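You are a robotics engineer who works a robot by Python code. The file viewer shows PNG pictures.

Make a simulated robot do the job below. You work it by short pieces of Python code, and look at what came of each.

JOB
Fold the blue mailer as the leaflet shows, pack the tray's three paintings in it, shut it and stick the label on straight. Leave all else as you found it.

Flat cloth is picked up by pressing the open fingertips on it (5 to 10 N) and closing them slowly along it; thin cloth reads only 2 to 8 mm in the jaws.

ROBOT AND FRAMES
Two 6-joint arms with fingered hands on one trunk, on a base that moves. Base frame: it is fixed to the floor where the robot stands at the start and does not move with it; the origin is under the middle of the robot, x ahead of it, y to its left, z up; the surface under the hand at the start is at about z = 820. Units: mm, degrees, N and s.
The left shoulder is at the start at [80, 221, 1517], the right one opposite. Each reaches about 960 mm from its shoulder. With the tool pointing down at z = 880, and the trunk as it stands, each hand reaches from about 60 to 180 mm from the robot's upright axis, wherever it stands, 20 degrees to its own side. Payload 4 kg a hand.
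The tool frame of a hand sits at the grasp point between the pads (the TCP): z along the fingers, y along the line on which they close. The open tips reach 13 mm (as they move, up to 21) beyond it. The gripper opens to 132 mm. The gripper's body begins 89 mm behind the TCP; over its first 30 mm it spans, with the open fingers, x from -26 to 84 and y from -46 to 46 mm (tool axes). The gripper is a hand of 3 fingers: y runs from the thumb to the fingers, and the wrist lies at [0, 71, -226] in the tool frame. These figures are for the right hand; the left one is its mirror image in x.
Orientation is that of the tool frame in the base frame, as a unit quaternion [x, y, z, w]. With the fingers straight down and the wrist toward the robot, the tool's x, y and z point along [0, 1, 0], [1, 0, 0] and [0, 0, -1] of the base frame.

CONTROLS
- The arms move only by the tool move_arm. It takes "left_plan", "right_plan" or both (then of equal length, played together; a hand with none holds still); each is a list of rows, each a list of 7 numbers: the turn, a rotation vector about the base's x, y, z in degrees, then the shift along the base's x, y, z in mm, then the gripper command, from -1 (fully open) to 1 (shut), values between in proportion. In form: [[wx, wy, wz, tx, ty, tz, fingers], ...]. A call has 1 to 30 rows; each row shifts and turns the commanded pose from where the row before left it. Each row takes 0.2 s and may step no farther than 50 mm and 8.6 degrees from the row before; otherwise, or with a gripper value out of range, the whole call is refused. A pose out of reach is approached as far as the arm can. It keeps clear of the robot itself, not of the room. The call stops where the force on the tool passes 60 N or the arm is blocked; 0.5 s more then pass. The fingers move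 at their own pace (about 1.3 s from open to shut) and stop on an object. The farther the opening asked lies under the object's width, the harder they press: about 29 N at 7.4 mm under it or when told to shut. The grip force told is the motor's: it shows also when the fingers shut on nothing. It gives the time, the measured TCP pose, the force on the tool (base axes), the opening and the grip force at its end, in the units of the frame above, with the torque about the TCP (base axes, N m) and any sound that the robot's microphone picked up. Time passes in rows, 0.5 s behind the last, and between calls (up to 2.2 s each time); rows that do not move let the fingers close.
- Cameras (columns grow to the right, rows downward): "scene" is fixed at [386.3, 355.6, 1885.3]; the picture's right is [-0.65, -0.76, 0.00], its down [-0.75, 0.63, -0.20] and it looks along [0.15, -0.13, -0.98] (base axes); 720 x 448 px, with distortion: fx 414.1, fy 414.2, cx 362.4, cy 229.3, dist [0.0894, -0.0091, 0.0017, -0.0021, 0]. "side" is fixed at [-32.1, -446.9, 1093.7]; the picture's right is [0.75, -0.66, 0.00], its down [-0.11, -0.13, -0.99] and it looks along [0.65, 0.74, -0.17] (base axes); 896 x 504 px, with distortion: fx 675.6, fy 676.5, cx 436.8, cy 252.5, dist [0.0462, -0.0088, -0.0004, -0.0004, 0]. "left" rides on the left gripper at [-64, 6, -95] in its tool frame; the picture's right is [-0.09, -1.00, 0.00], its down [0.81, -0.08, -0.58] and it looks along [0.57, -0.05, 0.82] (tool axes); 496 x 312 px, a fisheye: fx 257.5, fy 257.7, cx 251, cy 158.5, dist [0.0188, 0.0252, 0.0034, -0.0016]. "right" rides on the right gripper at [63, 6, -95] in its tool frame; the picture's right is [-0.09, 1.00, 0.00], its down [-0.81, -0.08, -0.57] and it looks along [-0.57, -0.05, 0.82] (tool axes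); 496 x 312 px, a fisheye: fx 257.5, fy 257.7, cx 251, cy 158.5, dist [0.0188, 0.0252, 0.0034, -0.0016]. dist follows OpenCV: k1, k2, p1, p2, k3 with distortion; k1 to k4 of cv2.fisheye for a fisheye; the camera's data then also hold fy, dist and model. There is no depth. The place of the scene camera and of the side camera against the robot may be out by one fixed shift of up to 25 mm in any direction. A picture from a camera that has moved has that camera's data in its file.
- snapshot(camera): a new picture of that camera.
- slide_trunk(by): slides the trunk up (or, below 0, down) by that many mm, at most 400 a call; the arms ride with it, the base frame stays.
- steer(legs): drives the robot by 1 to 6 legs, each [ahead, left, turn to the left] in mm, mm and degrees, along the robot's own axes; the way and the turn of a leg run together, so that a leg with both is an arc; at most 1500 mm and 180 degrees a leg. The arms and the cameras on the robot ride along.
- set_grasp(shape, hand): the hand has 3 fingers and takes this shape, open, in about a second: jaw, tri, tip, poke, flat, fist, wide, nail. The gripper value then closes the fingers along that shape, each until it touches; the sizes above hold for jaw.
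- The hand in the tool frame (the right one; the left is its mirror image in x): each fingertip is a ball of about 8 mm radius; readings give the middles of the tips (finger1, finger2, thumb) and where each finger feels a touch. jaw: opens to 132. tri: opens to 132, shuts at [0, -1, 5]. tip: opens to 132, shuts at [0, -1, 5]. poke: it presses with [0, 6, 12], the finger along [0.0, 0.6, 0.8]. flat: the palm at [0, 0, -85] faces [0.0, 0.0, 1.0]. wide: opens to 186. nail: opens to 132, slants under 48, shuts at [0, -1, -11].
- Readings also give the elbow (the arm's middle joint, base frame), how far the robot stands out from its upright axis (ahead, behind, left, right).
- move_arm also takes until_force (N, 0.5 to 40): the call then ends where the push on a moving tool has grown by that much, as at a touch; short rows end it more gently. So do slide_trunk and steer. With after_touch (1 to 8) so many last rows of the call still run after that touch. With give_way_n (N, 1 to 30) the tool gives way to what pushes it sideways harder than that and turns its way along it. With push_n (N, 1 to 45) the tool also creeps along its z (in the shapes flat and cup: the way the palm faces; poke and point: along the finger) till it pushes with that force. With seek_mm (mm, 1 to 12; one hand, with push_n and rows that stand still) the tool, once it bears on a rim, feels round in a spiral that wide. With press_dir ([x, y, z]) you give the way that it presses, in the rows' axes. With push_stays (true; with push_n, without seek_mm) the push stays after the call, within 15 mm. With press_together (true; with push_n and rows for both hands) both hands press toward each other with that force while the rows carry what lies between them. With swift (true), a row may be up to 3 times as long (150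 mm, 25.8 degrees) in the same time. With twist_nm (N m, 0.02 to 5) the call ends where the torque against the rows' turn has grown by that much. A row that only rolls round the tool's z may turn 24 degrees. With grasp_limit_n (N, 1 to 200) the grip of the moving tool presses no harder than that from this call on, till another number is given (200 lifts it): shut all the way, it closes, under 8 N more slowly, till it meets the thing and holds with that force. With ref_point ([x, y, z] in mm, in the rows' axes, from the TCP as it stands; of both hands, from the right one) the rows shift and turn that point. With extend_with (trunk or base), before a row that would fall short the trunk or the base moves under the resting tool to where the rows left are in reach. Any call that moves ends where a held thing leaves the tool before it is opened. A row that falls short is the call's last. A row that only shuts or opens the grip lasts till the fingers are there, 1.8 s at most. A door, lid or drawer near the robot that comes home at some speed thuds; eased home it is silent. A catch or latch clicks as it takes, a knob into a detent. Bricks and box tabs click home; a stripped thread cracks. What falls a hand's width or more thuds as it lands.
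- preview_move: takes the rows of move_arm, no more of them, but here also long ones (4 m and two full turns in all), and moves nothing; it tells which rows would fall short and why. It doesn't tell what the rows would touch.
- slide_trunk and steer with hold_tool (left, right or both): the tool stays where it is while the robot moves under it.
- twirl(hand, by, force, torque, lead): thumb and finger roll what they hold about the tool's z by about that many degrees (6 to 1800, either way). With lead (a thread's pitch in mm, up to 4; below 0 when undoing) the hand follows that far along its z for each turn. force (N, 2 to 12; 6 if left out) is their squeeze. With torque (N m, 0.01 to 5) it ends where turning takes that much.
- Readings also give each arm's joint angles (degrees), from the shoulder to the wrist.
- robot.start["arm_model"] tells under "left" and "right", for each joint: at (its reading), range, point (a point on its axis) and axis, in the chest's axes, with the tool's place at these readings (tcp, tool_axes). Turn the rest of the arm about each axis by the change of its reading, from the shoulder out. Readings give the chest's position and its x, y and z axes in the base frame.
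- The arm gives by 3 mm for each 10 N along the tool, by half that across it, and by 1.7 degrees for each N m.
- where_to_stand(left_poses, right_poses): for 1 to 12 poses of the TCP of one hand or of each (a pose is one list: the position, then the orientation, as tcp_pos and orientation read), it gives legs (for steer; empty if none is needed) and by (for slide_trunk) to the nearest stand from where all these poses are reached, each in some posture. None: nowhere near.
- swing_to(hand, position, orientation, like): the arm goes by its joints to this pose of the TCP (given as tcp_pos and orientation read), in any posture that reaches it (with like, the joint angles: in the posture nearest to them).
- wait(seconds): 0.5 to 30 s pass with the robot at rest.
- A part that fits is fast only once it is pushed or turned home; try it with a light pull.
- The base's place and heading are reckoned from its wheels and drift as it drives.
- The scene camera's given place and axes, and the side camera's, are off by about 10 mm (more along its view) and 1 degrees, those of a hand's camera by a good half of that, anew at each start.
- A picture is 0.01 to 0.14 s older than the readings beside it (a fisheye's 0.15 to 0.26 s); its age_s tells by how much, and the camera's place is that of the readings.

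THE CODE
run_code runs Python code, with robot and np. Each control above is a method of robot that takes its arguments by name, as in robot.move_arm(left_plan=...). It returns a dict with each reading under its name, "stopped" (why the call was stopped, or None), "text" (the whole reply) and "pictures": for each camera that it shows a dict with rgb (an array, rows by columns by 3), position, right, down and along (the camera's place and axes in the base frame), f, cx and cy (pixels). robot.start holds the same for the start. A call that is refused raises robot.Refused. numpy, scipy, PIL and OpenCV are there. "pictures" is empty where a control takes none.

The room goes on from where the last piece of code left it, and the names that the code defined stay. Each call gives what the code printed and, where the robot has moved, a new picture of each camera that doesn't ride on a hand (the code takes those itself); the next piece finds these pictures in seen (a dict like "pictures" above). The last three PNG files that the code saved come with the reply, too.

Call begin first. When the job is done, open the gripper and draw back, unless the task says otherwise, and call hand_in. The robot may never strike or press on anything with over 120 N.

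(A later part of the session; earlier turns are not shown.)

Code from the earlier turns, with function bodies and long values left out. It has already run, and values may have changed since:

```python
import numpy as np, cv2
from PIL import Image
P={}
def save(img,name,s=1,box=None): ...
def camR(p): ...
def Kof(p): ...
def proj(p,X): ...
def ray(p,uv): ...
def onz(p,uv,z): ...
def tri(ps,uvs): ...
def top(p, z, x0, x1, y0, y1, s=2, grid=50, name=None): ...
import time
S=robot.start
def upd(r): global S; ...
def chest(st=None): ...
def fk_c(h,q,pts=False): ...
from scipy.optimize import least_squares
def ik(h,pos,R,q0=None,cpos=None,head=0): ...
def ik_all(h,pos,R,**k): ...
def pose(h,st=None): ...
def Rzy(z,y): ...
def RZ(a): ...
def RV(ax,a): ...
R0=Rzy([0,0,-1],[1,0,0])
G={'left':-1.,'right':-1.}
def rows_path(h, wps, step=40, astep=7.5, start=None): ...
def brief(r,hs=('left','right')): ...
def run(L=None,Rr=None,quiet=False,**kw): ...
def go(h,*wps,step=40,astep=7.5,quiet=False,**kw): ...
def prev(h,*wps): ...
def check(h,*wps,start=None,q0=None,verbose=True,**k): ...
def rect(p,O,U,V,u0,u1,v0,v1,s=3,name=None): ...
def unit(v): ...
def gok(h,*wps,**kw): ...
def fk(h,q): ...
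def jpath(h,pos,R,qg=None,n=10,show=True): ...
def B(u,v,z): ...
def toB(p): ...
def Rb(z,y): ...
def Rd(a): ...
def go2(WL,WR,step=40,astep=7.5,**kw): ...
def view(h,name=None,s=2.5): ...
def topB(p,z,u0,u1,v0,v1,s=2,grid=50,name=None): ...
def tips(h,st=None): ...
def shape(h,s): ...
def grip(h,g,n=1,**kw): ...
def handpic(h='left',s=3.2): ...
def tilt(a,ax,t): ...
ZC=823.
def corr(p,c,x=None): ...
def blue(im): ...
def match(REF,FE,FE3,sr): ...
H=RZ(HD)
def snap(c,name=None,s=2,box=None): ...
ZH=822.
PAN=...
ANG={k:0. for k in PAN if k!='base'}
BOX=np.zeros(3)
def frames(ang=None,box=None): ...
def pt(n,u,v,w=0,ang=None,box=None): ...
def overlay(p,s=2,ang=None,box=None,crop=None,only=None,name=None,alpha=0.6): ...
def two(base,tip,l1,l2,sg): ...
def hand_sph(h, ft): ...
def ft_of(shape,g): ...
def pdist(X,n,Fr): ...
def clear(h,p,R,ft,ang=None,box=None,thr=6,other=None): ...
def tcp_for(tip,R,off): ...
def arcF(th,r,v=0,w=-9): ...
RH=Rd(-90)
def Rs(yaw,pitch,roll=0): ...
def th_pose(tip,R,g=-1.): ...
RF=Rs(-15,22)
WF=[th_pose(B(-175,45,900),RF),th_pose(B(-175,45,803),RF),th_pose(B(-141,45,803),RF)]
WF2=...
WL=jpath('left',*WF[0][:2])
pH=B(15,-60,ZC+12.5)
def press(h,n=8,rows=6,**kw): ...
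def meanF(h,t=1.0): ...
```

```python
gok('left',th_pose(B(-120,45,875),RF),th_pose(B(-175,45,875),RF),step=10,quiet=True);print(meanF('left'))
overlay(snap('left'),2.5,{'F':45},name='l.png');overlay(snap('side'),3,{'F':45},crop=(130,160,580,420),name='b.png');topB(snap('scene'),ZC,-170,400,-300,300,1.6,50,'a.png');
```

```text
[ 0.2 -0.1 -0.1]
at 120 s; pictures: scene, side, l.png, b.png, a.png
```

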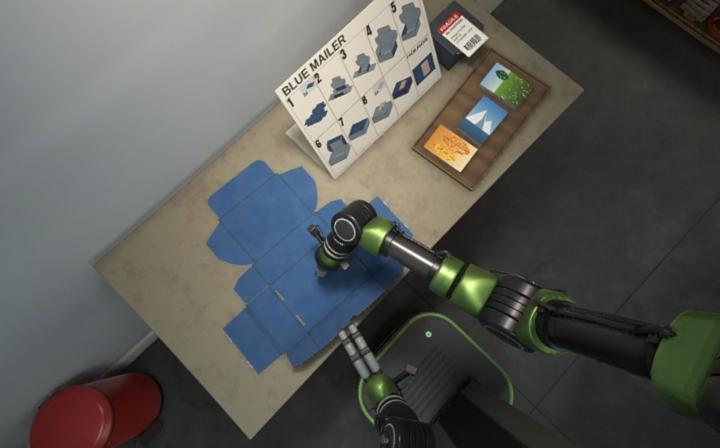

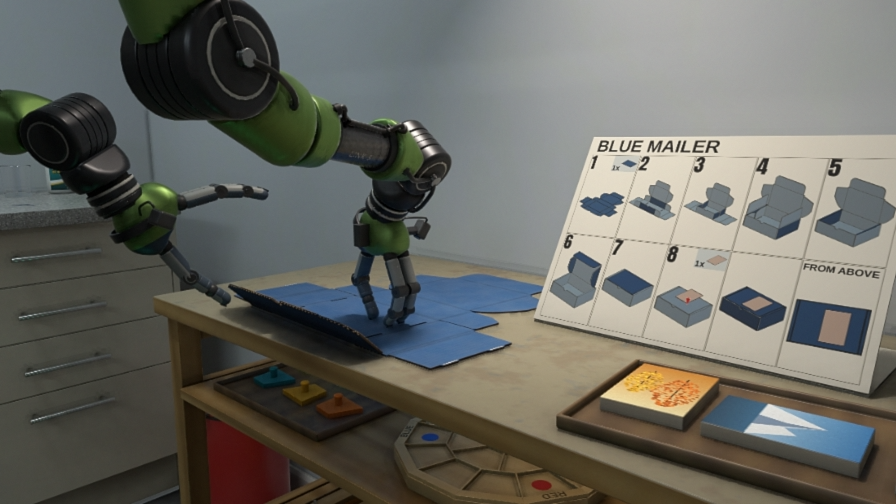

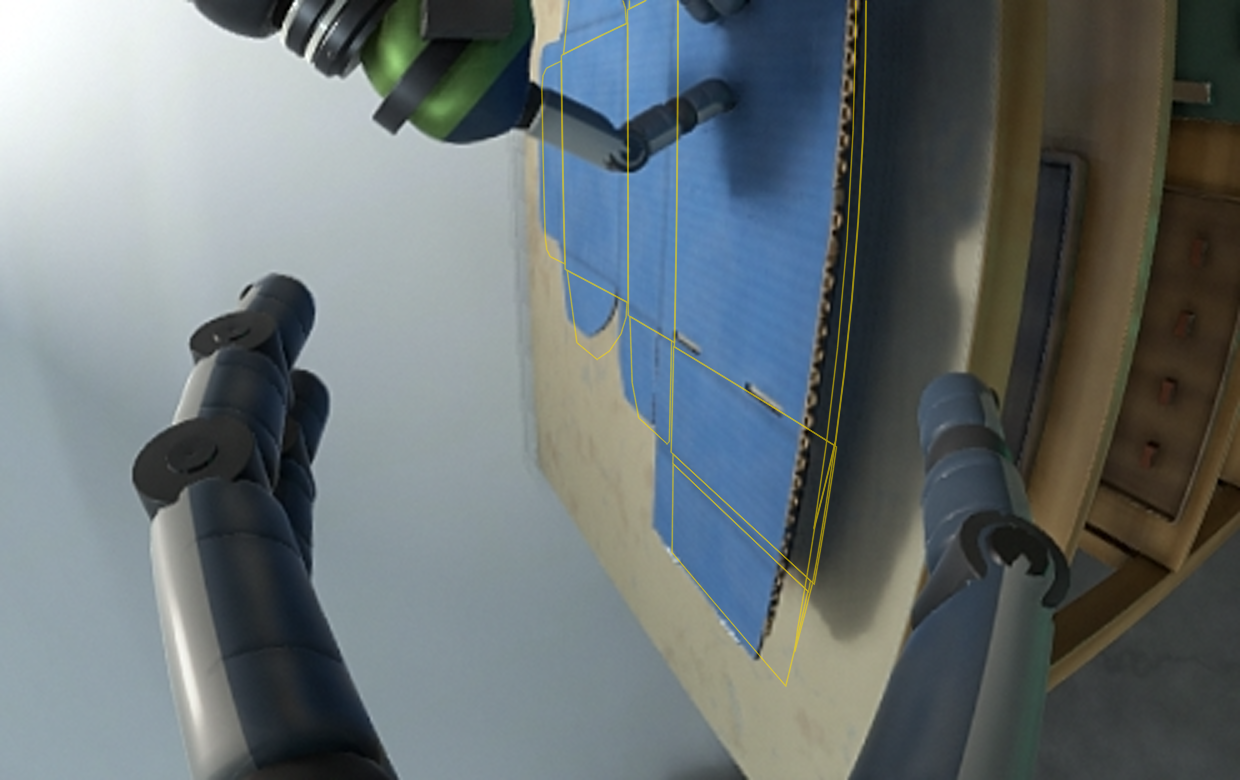

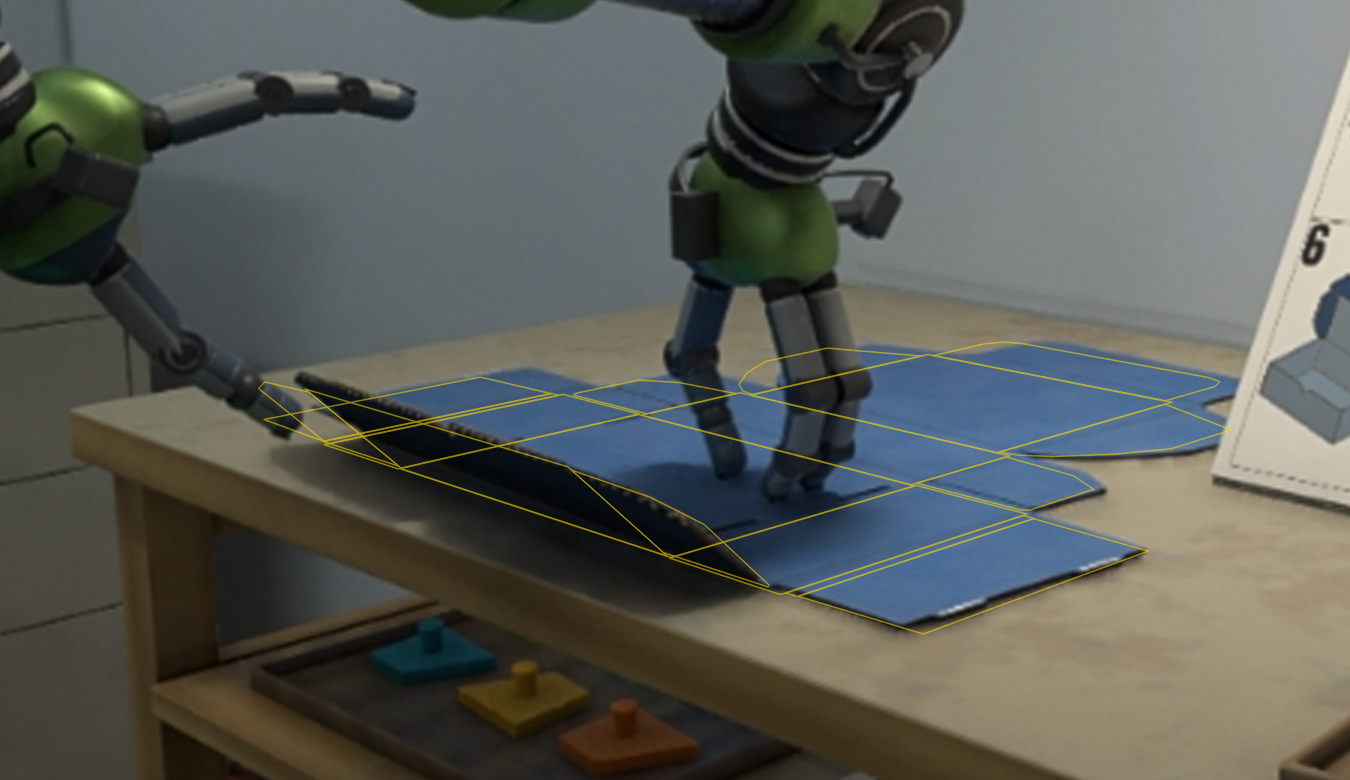

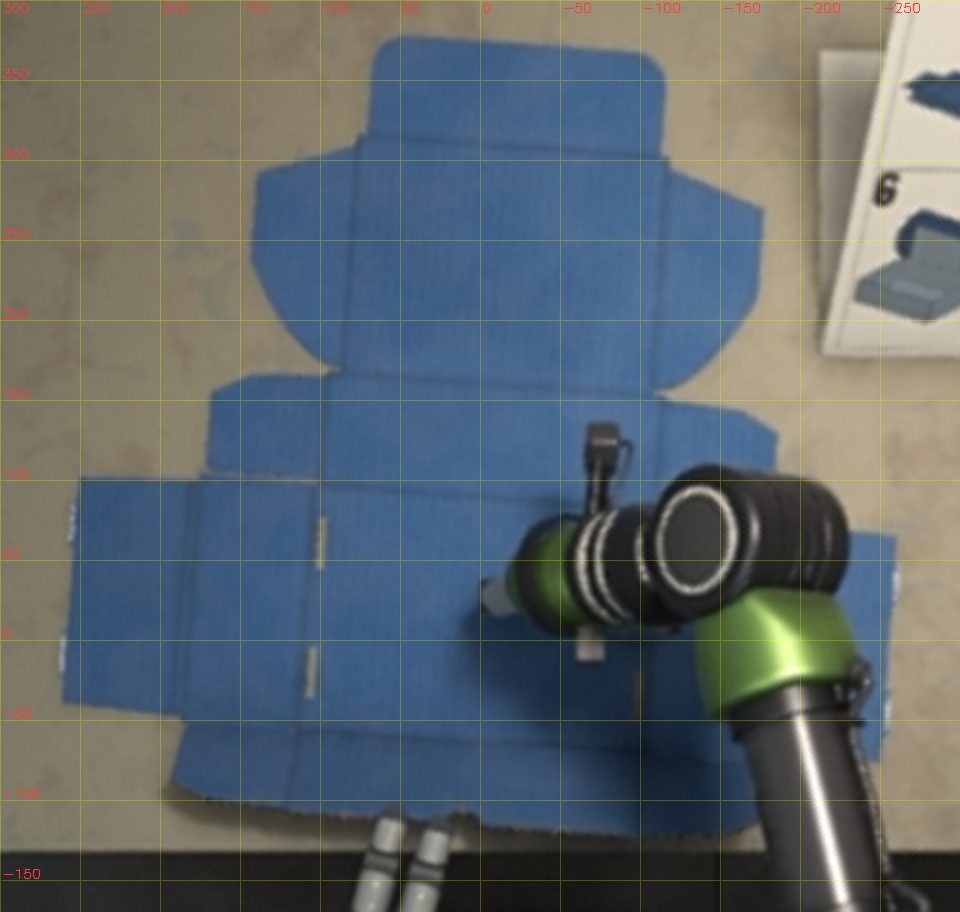

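```python
from scipy.ndimage import map_coordinates
def cur_ft(h):
    t=np.array(S[h+'_fingertips']);return (((t[0,1]+t[1,1])/2,(t[0,2]+t[1,2])/2),(t[2,1],t[2,2]))
def occluders():
    Cs=[];rs=[]
    for h in ('left','right'):
        p,R=pose(h);C,r,tag=hand_sph(h,cur_ft(h));k=[t!='cam' for t in tag];Cs.append((p+C@R.T)[k]);rs.append(r[k]+2)
        w=p+R@np.array([0,71,-226.]);e=np.array(S[h+'_elbow']);Cs.append(np.linspace(w,e,12));rs.append(np.linspace(52,70,12))
    return np.vstack(Cs),np.concatenate(rs)
def edge_pts(ds=7):
    E=[]
    for n,(par,hp,ax,poly) in PAN.items():
        Pl=np.array(poly,float)
        for i in range(len(Pl)):
            a,b=Pl[i],Pl[(i+1)%len(Pl)];L=np.linalg.norm(b-a)
            if L<10: continue
            if par is not None and abs(np.cross([*ax,0],[*(a-hp),0])[2])<.1 and abs(np.cross([*ax,0],[*(b-hp),0])[2])<.1: continue
            k=max(1,int(L/ds))
            for t in (np.arange(k)+.5)/k: E.append((n,*(a+(b-a)*t),*((b-a)/L)))
    return E
EP=edge_pts();EPn=np.array([e[0] for e in EP]);EPx=np.array([[e[1],e[2],0] for e in EP]);EPd=np.array([[e[3],e[4],0] for e in EP])
EPm={n:EPn==n for n in PAN}
def world_edges(ang,box):
    Fr=frames(ang,box);X=np.zeros_like(EPx);D=X.copy()
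    for n,m in EPm.items(): R,t=Fr[n];X[m]=EPx[m]@R.T+t;D[m]=EPd[m]@R.T
    return X,D,Fr
def visible(p,X,Fr,occ):
    o=np.array(p['position']);V=o-X;L=np.linalg.norm(V,axis=1);V=V/L[:,None];vis=np.ones(len(X),bool)
    for n in PAN:
        R,t=Fr[n];Y=(X-t)@R;W=V@R;tt=-Y[:,2]/np.where(abs(W[:,2])<1e-6,1e-6,W[:,2]);q=Y[:,:2]+W[:,:2]*tt[:,None]
        a=np.array(PAN[n][3],float);d=np.roll(a,-1,0)-a
        cr=d[:,0]*(q[:,None,1]-a[:,1])-d[:,1]*(q[:,None,0]-a[:,0]);ins=(cr>=0).all(1)|(cr<=0).all(1)
        vis&=~(ins&(tt>4)&(tt<L))
    C,r=occ;Q=C[None]-X[:,None];tt=(Q*V[:,None]).sum(-1);dd=np.sqrt(np.maximum(0,(Q*Q).sum(-1)-tt*tt))
    vis&=~((dd<r)&(tt>0)&(tt<L[:,None])).any(1)
    return vis
def fit(ps,free,ang=None,box=None,fitbox=True,srs=(10,6,4,3,2.5),commit=True,occs=None,verbose=True):
    global BOX
    a=dict(ANG);a.update(ang or {});b=np.array(BOX if box is None else box,float);occ=occluders()
    labs=[cv2.GaussianBlur(cv2.cvtColor(p['rgb'],cv2.COLOR_RGB2LAB).astype(np.float32),(0,0),0.6) for p in ps]
    x0=np.r_[b,[a[k] for k in free]];xi=x0.copy()
    def un(x):
        aa=dict(a);aa.update(dict(zip(free,x[3:])));return aa,(x[:3] if fitbox else b)
    for sr in srs:
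        X,D,Fr=world_edges(*un(x0));M=[]
        for ip,(p,lab) in enumerate(zip(ps,labs)):
            uv=proj(p,X);t=proj(p,X+D)-uv;ln=np.linalg.norm(t,axis=1);t/=ln[:,None]+1e-9;nn=np.c_[-t[:,1],t[:,0]]
            hh,ww=lab.shape[:2];ok=(uv[:,0]>4)&(uv[:,0]<ww-5)&(uv[:,1]>4)&(uv[:,1]<hh-5)&visible(p,X,Fr,occs[ip] if occs else occ)&(ln>.08)
            idx=np.where(ok)[0]
            if not len(idx): continue
            sc_=np.clip(np.median(ln[idx])/0.6,0.7,2)
            ss=np.arange(-sr*sc_-1,sr*sc_+1.01,.5);pr=0
            for o in (-1.2,0,1.2):
                q=uv[idx,None]+ss[None,:,None]*nn[idx,None]+o*t[idx,None]
                pr=pr+np.stack([map_coordinates(lab[...,c],[q[...,1],q[...,0]],order=1,mode='nearest') for c in range(3)],-1)/3
            g=(pr[:,4:]-pr[:,:-4])*[0.6,1,1.5];g=np.linalg.norm(g,axis=-1);sm=ss[2:-2]
            isb=np.minimum(pr[:,4:,2],pr[:,:-4,2])<124
            gg=np.minimum(g,25)*isb*np.exp(-0.5*(sm/(sr*sc_))**2);gg=gg+0.02*g*isb;j=gg.argmax(1);st=g[np.arange(len(j)),j]*isb[np.arange(len(j)),j]
            k=st>3.5;M.append((p,idx[k],uv[idx[k]]+sm[j[k],None]*nn[idx[k]],nn[idx[k]],np.clip(st[k]/15,0.3,1)))
        def res(x):
            X,_,_=world_edges(*un(x))
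            return np.concatenate([((proj(p,X[i])-q)*n_).sum(1)*w for p,i,q,n_,w in M]+[(x-xi)*0.03])
        r=least_squares(res,x0,loss='cauchy',f_scale=max(0.7,sr/4),max_nfev=8);x0=r.x
    aa,bb=un(x0)
    if verbose: print('fit box',np.round(bb,1),{k:round(float(aa[k]),1) for k in free},'med %.2f n %d'%(np.median(abs(r.fun)),len(r.fun)))
    if commit: ANG.update(aa);BOX=np.array(bb)
    return aa,bb
def shots(cs=('scene','side','left','right')): return [snap(c) for c in cs]
def show(ps=None,alpha=0.55,ang=None,box=None):
    c=B(BOX[0],BOX[1],ZH+60)
    u=proj(P['scene'],c)[0];a=overlay(P['scene'],3,ang,box,crop=(int(u[0])-130,int(u[1])-150,int(u[0])+130,int(u[1])+110),alpha=alpha)
    u=proj(P['side'],c)[0];b=overlay(P['side'],2,ang,box,crop=(int(u[0])-200,max(0,int(u[1])-270),int(u[0])+200,max(0,int(u[1])-270)+390),alpha=alpha)
    hh=min(a.shape[0],b.shape[0]);Image.fromarray(np.hstack([a[:hh],b[:hh]])).save('a.png')
    overlay(P['left'],2.2,ang,box,name='l.png',alpha=alpha);overlay(P['right'],2.2,ang,box,name='r.png',alpha=alpha)
t0=time.time();fit(shots(),['F','eFL','eFR'],{'F':45},[11,3,-4.5]);print(time.time()-t0);show()
```

```text
fit box [13.8  1.6 -4. ] {'F': 42.4, 'eFL': 0.7, 'eFR': 1.7} med 0.23 n 1295
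7.503059387207031
at 120 s; pictures: a.png, l.png, r.png
```

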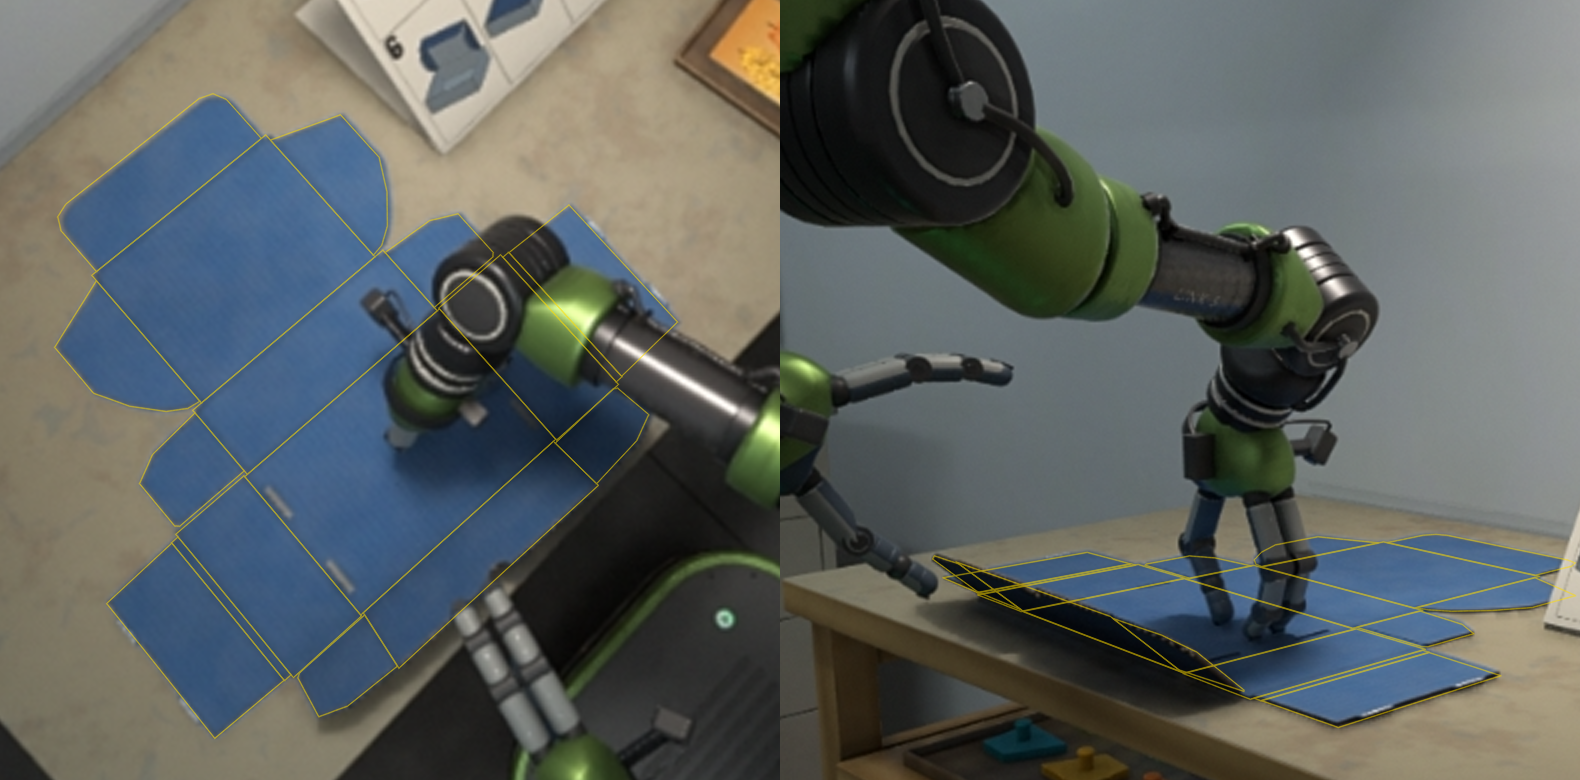

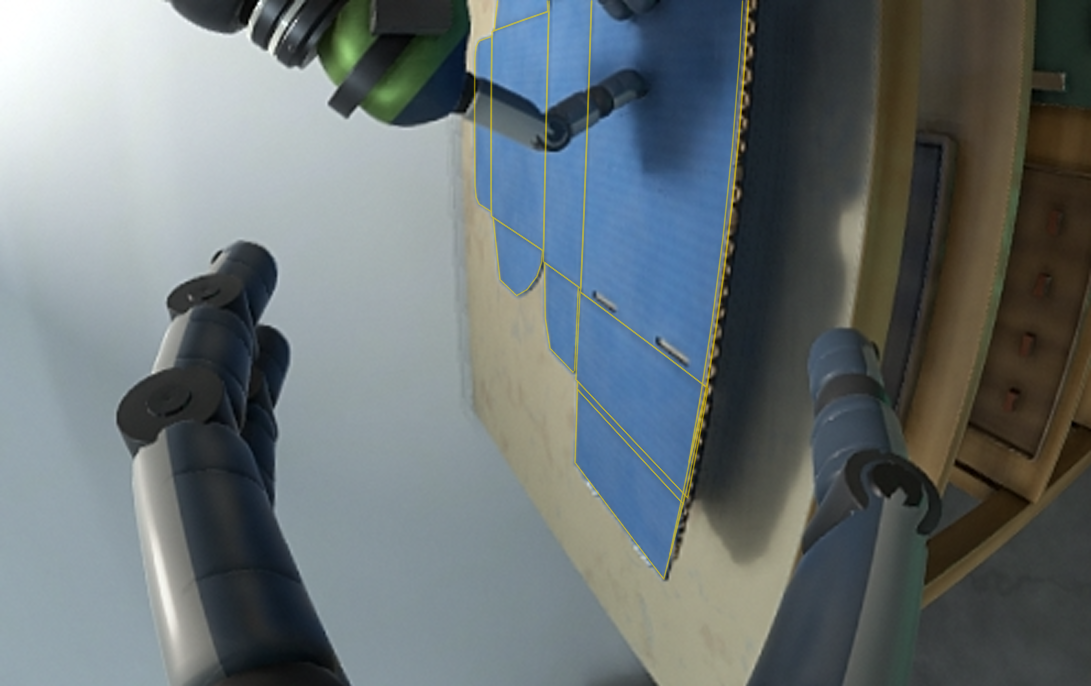

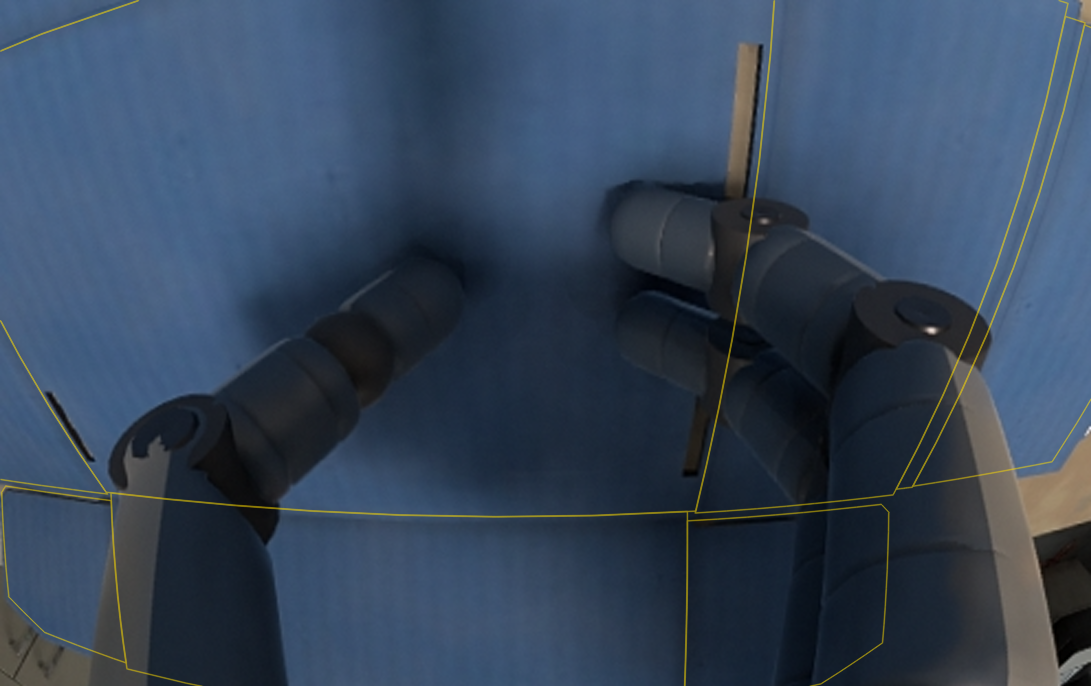

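```python
def bx(u,v,z): return B(BOX[0],BOX[1],z)+H@RZ(BOX[2])@np.array([u,v,0.])
def bR(R): return RZ(BOX[2])@R
def up(h,d=30,**k):
    p,R=pose(h);return go(h,(p+[0,0,d],R),quiet=True,**k)
up('right',25)
gok('right',(bx(-5,0,862),bR(RH),-1.),quiet=True);upd(robot.wait(seconds=1))
gok('right',(bx(-5,0,840),bR(RH),-1.),quiet=True)
press('right',18,quiet=True);print(toB(tips('right')),S['right_touch'],S['right_force'])
p,R=pose('right');tg=B(-5-5,0,p[2])
rows=rows_path('right',[(tg,RZ(-BOX[2])@R)],3,1)
r=run(None,rows,push_n=18,push_stays=True)
fit(shots(),['F'],None,[-5,0,0]);show()
```

```text
[[ 15.4 -75.1 827.4]
 [ -8.6 -73.5 827.6]
 [ 14.8  76.5 828.2]] [[11.0, 76.2, 10.9], [-12.1, 75.7, 10.5], [-0.3, -76.2, 11.3]] [-3.6, -1.9, 18.0]
right p [492.9 374.  833.5] z [0.01, -0.01, -1.0] y [0.08, -1.0, 0.01] F [7.2, 1.3, 16.7] w 130.9 gf 0.0 q [-20, 11, 0, 69, 40, -69, 99]
   right_still pressing with 18
   right_touch [[10.8, 74.3, 10.5], [-11.8, 76.4, 10.2], [0.3, -75.4, 9.8]]
   right joints allow a turn about the tool's z of [50.0, -220.0]
fit box [ 9.1  1.6 -3.4] {'F': 42.2} med 0.22 n 1203
at 128 s; pictures: scene, side, a.png, l.png, r.png
```

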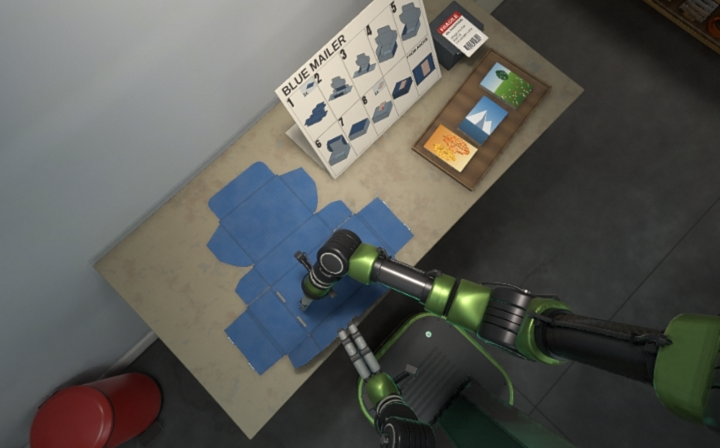

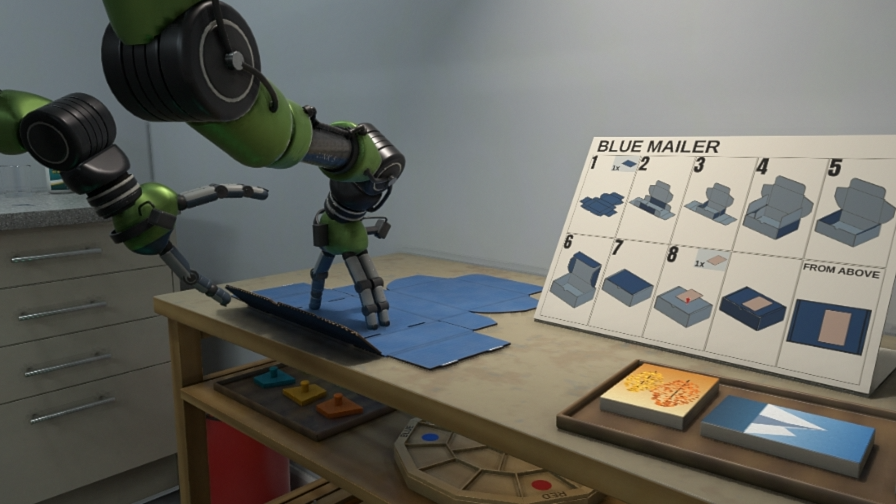

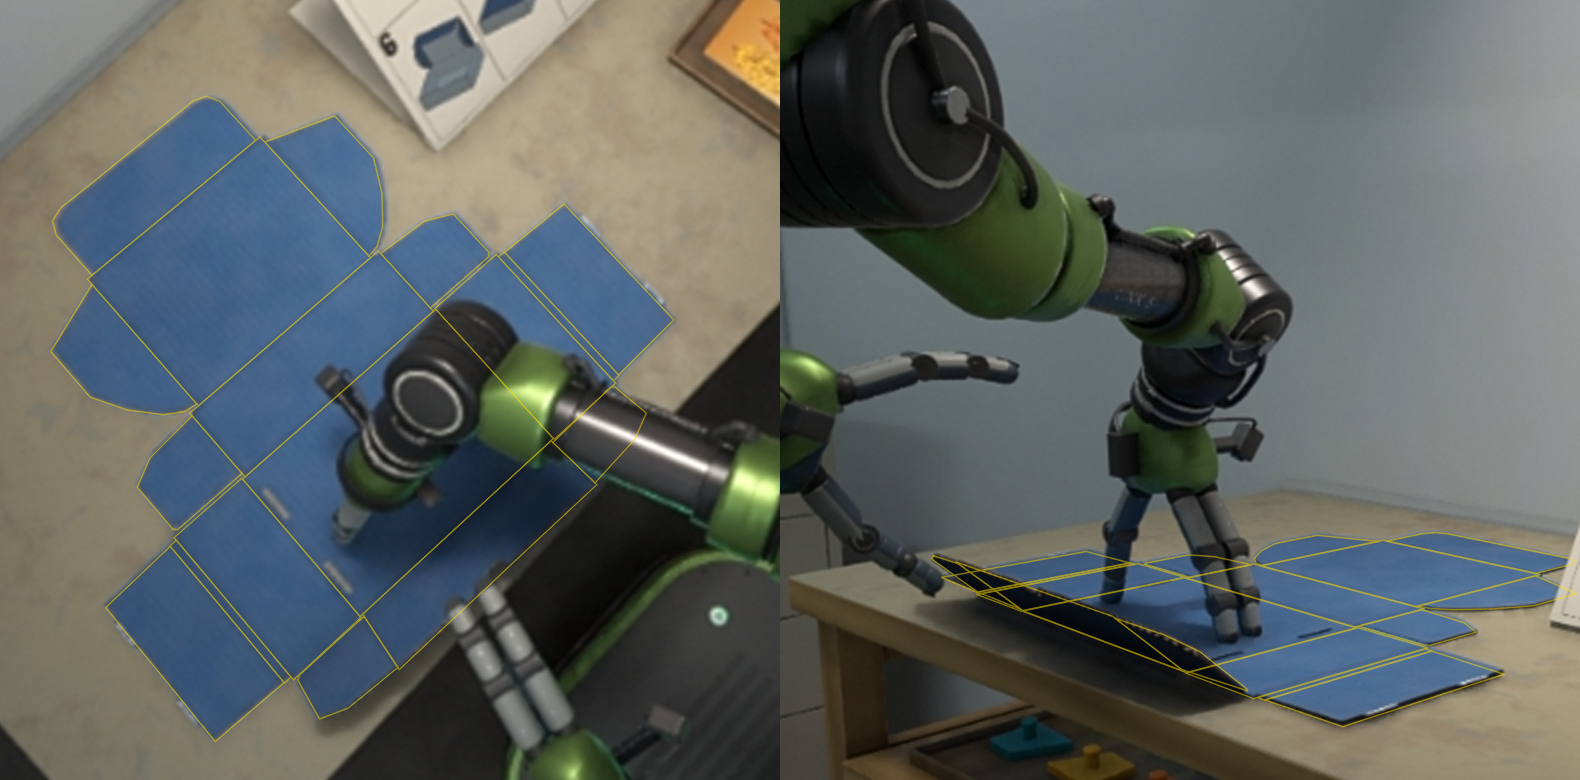

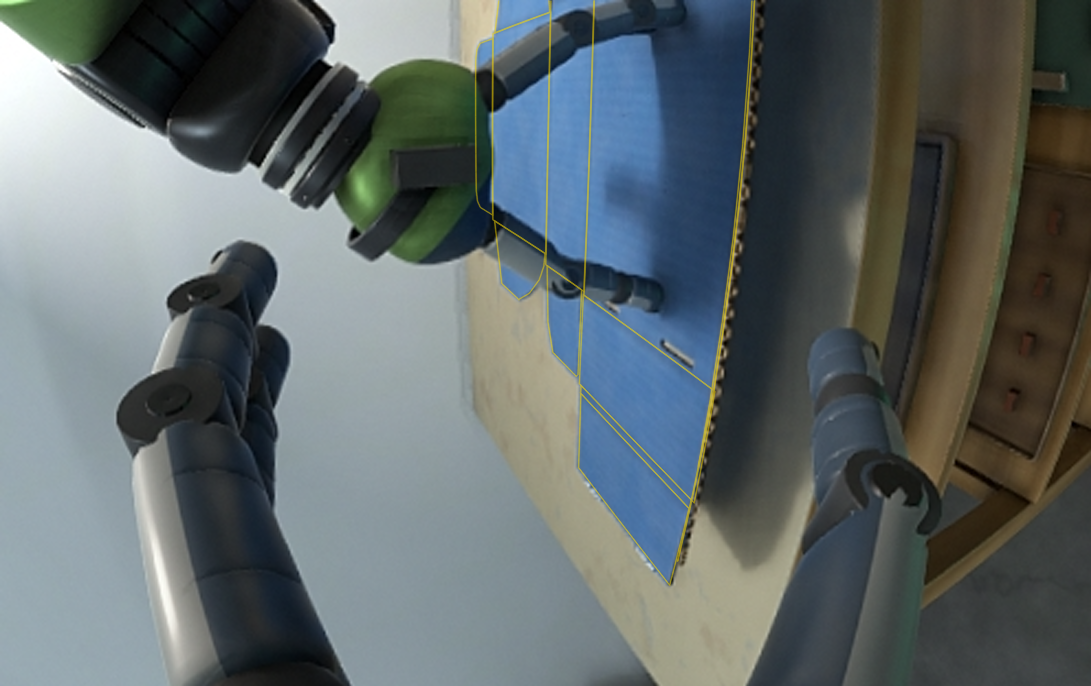

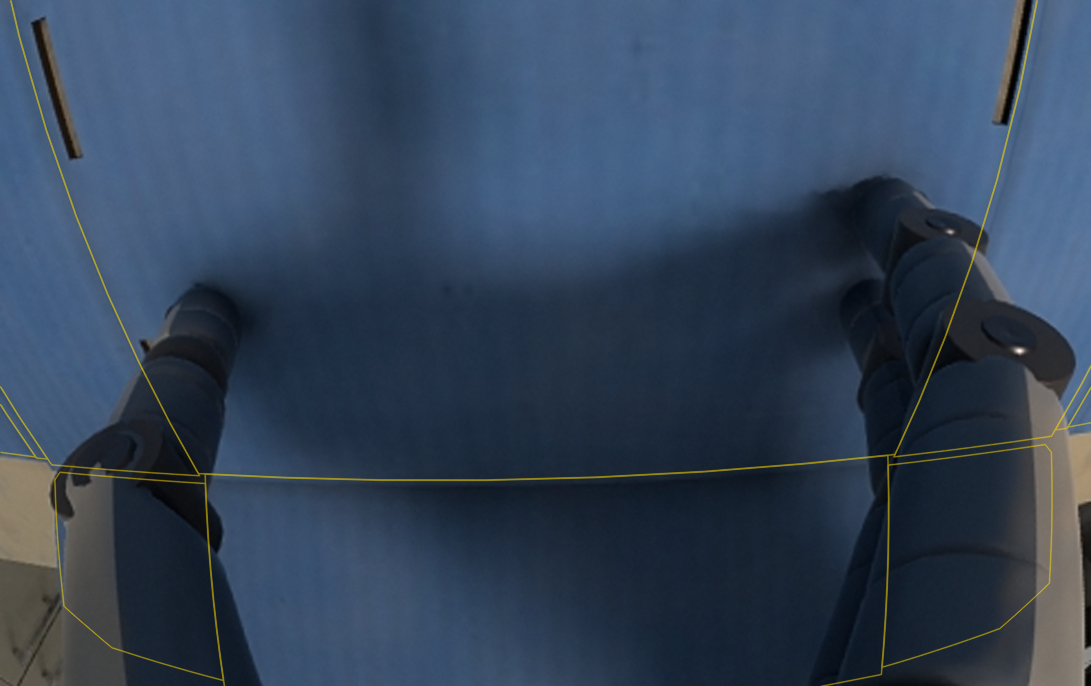

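```python
def hold(h,u,v,R,g=-1.,n=18,z0=862,lift=True):
    if lift and pose(h)[0][2]<855: up(h,25)
    gok(h,(bx(u,v,z0),R,g),quiet=True);upd(robot.wait(seconds=.7))
    gok(h,(bx(u,v,839),R,g),quiet=True)
    press(h,n,rows=8,quiet=True);print('hold',toB(tips(h)).round(0).tolist(),S[h+'_force'])
hold('right',3,0,bR(RH),n=20)
RF=bR(Rs(-15,22));vF=55
oth=('right',*pose('right'),cur_ft('right'))
W=[th_pose(B(-175,55,858),RF),th_pose(arcF(25,56,vF),RF)]+[th_pose(arcF(th,r,vF),RF) for th,r in [(40,55),(50,55),(60,55),(70,55),(80,55),(90,55),(100,55),(110,55),(117,55),(123,55)]]
print(clear('left',*W[-1][:2],ft_of('jaw',-1),{'F':123},other=oth),clear('right',*oth[1:],{'F':125}))
gok('left',*W,step=8,quiet=True);print(meanF('left'),S.get('left_touch'))
fit(shots(),['F'],{'F':118});show()
```

```text
hold [[20.0, -72.0, 828.0], [-5.0, -70.0, 828.0], [17.0, 79.0, 828.0]] [-3.1, -2.2, 20.7]
{'F:t3': 0.0, 'OTHER:f2': 4.0, 'OTHER:f3': -5.0} {'base:f3': -3.0, 'base:t3': -3.0, 'table:f3': -1.0, 'table:t3': -1.0}
[-4.4 -0.3  1. ] [None, None, [4.7, -82.0, 9.7]]
fit box [ 8.6  2.2 -3.8] {'F': 121.7} med 0.24 n 1059
at 140 s; pictures: scene, side, a.png, l.png, r.png
```

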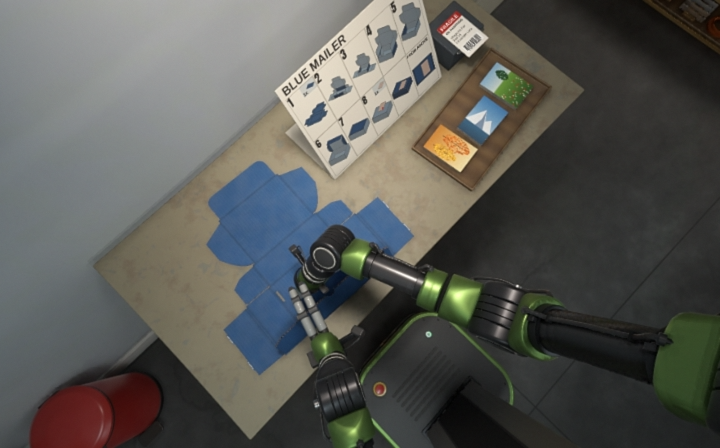

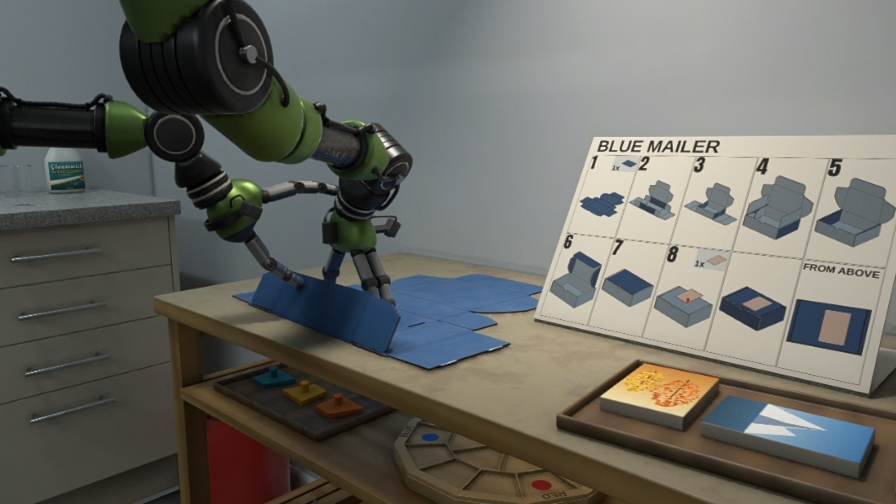

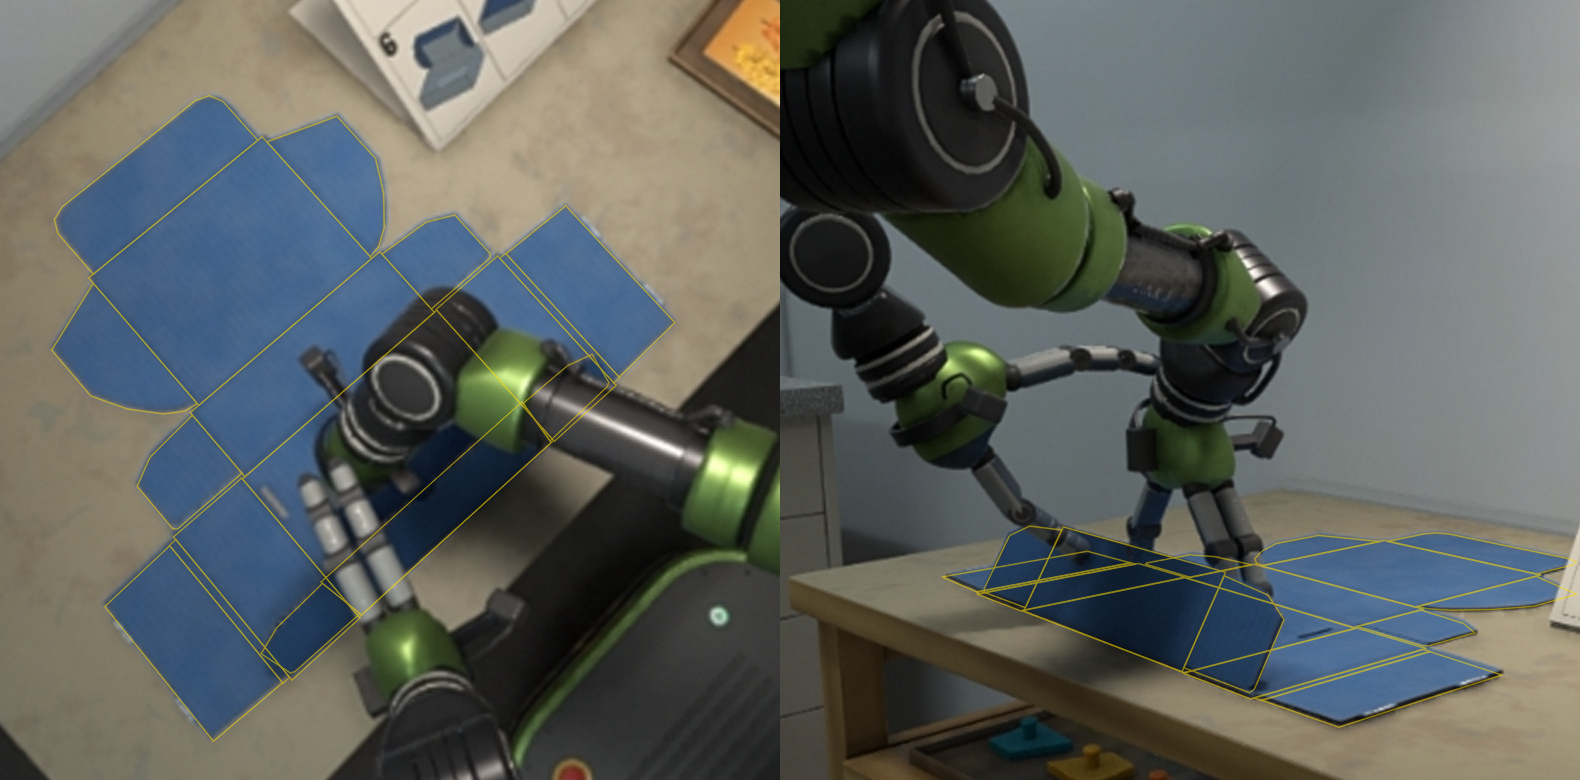

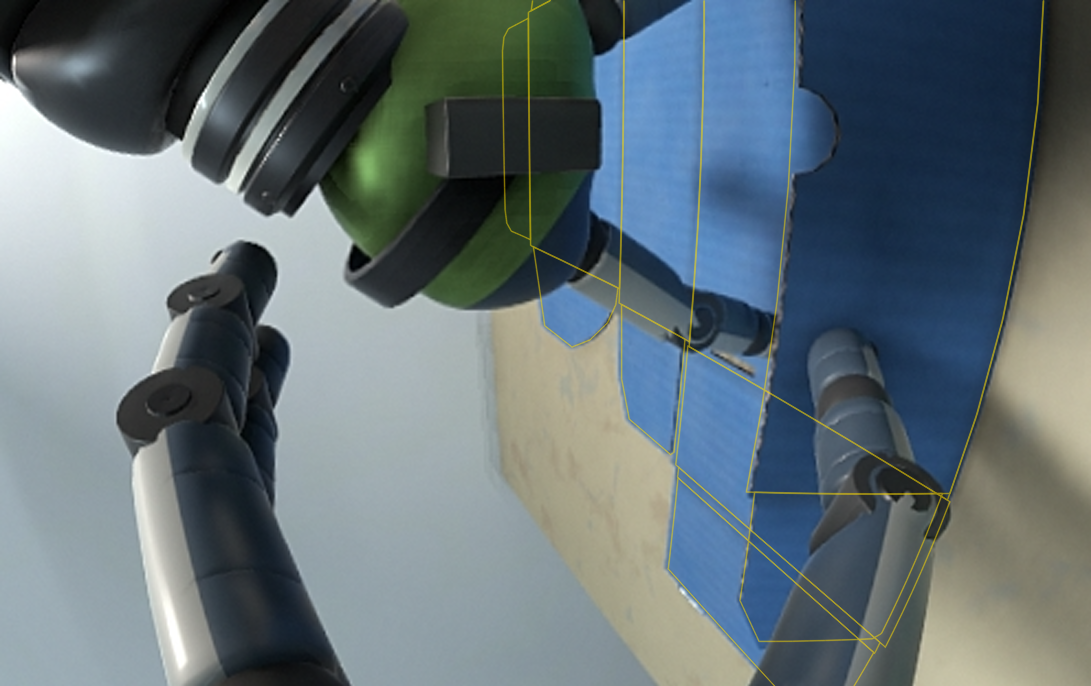

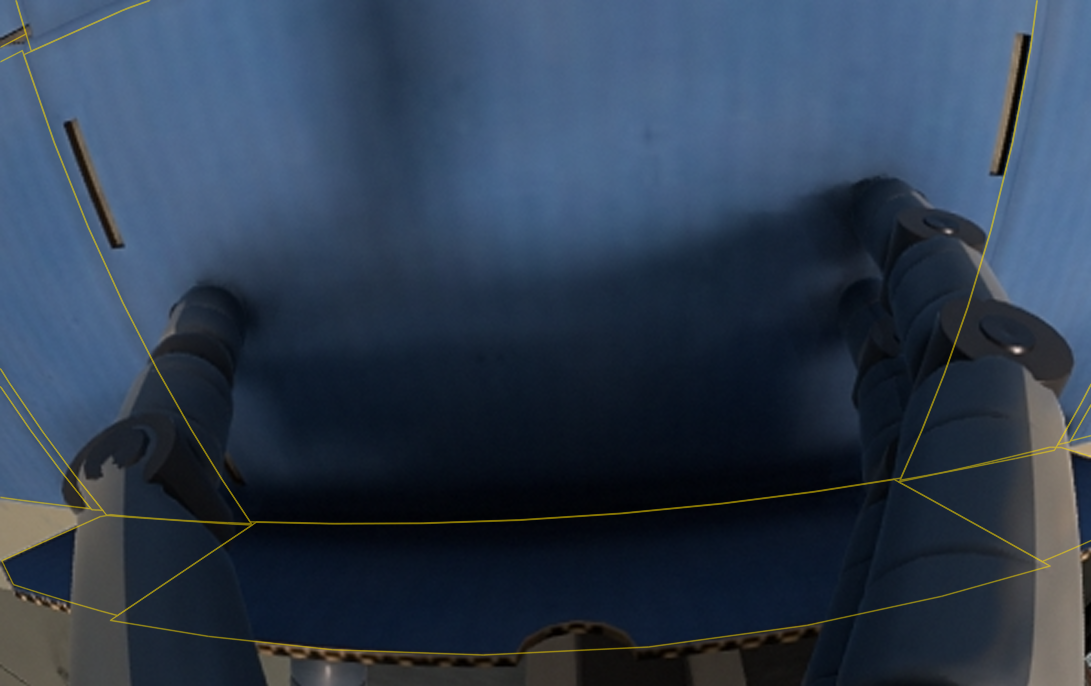

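```python
gok('left',th_pose(arcF(100,55,vF),RF),th_pose(arcF(75,55,vF),RF),th_pose(bx(-150,vF,885),RF),step=10,quiet=True)
fit(shots(),['F'],{'F':88});upd(robot.wait(seconds=5));fit(shots(),['F']);show()
```

```text
fit box [ 8.9  1.5 -3.7] {'F': 82.2} med 0.24 n 1152
fit box [ 9.5  1.5 -3.7] {'F': 82.1} med 0.22 n 1156
at 149 s; pictures: scene, side, a.png, l.png, r.png
```

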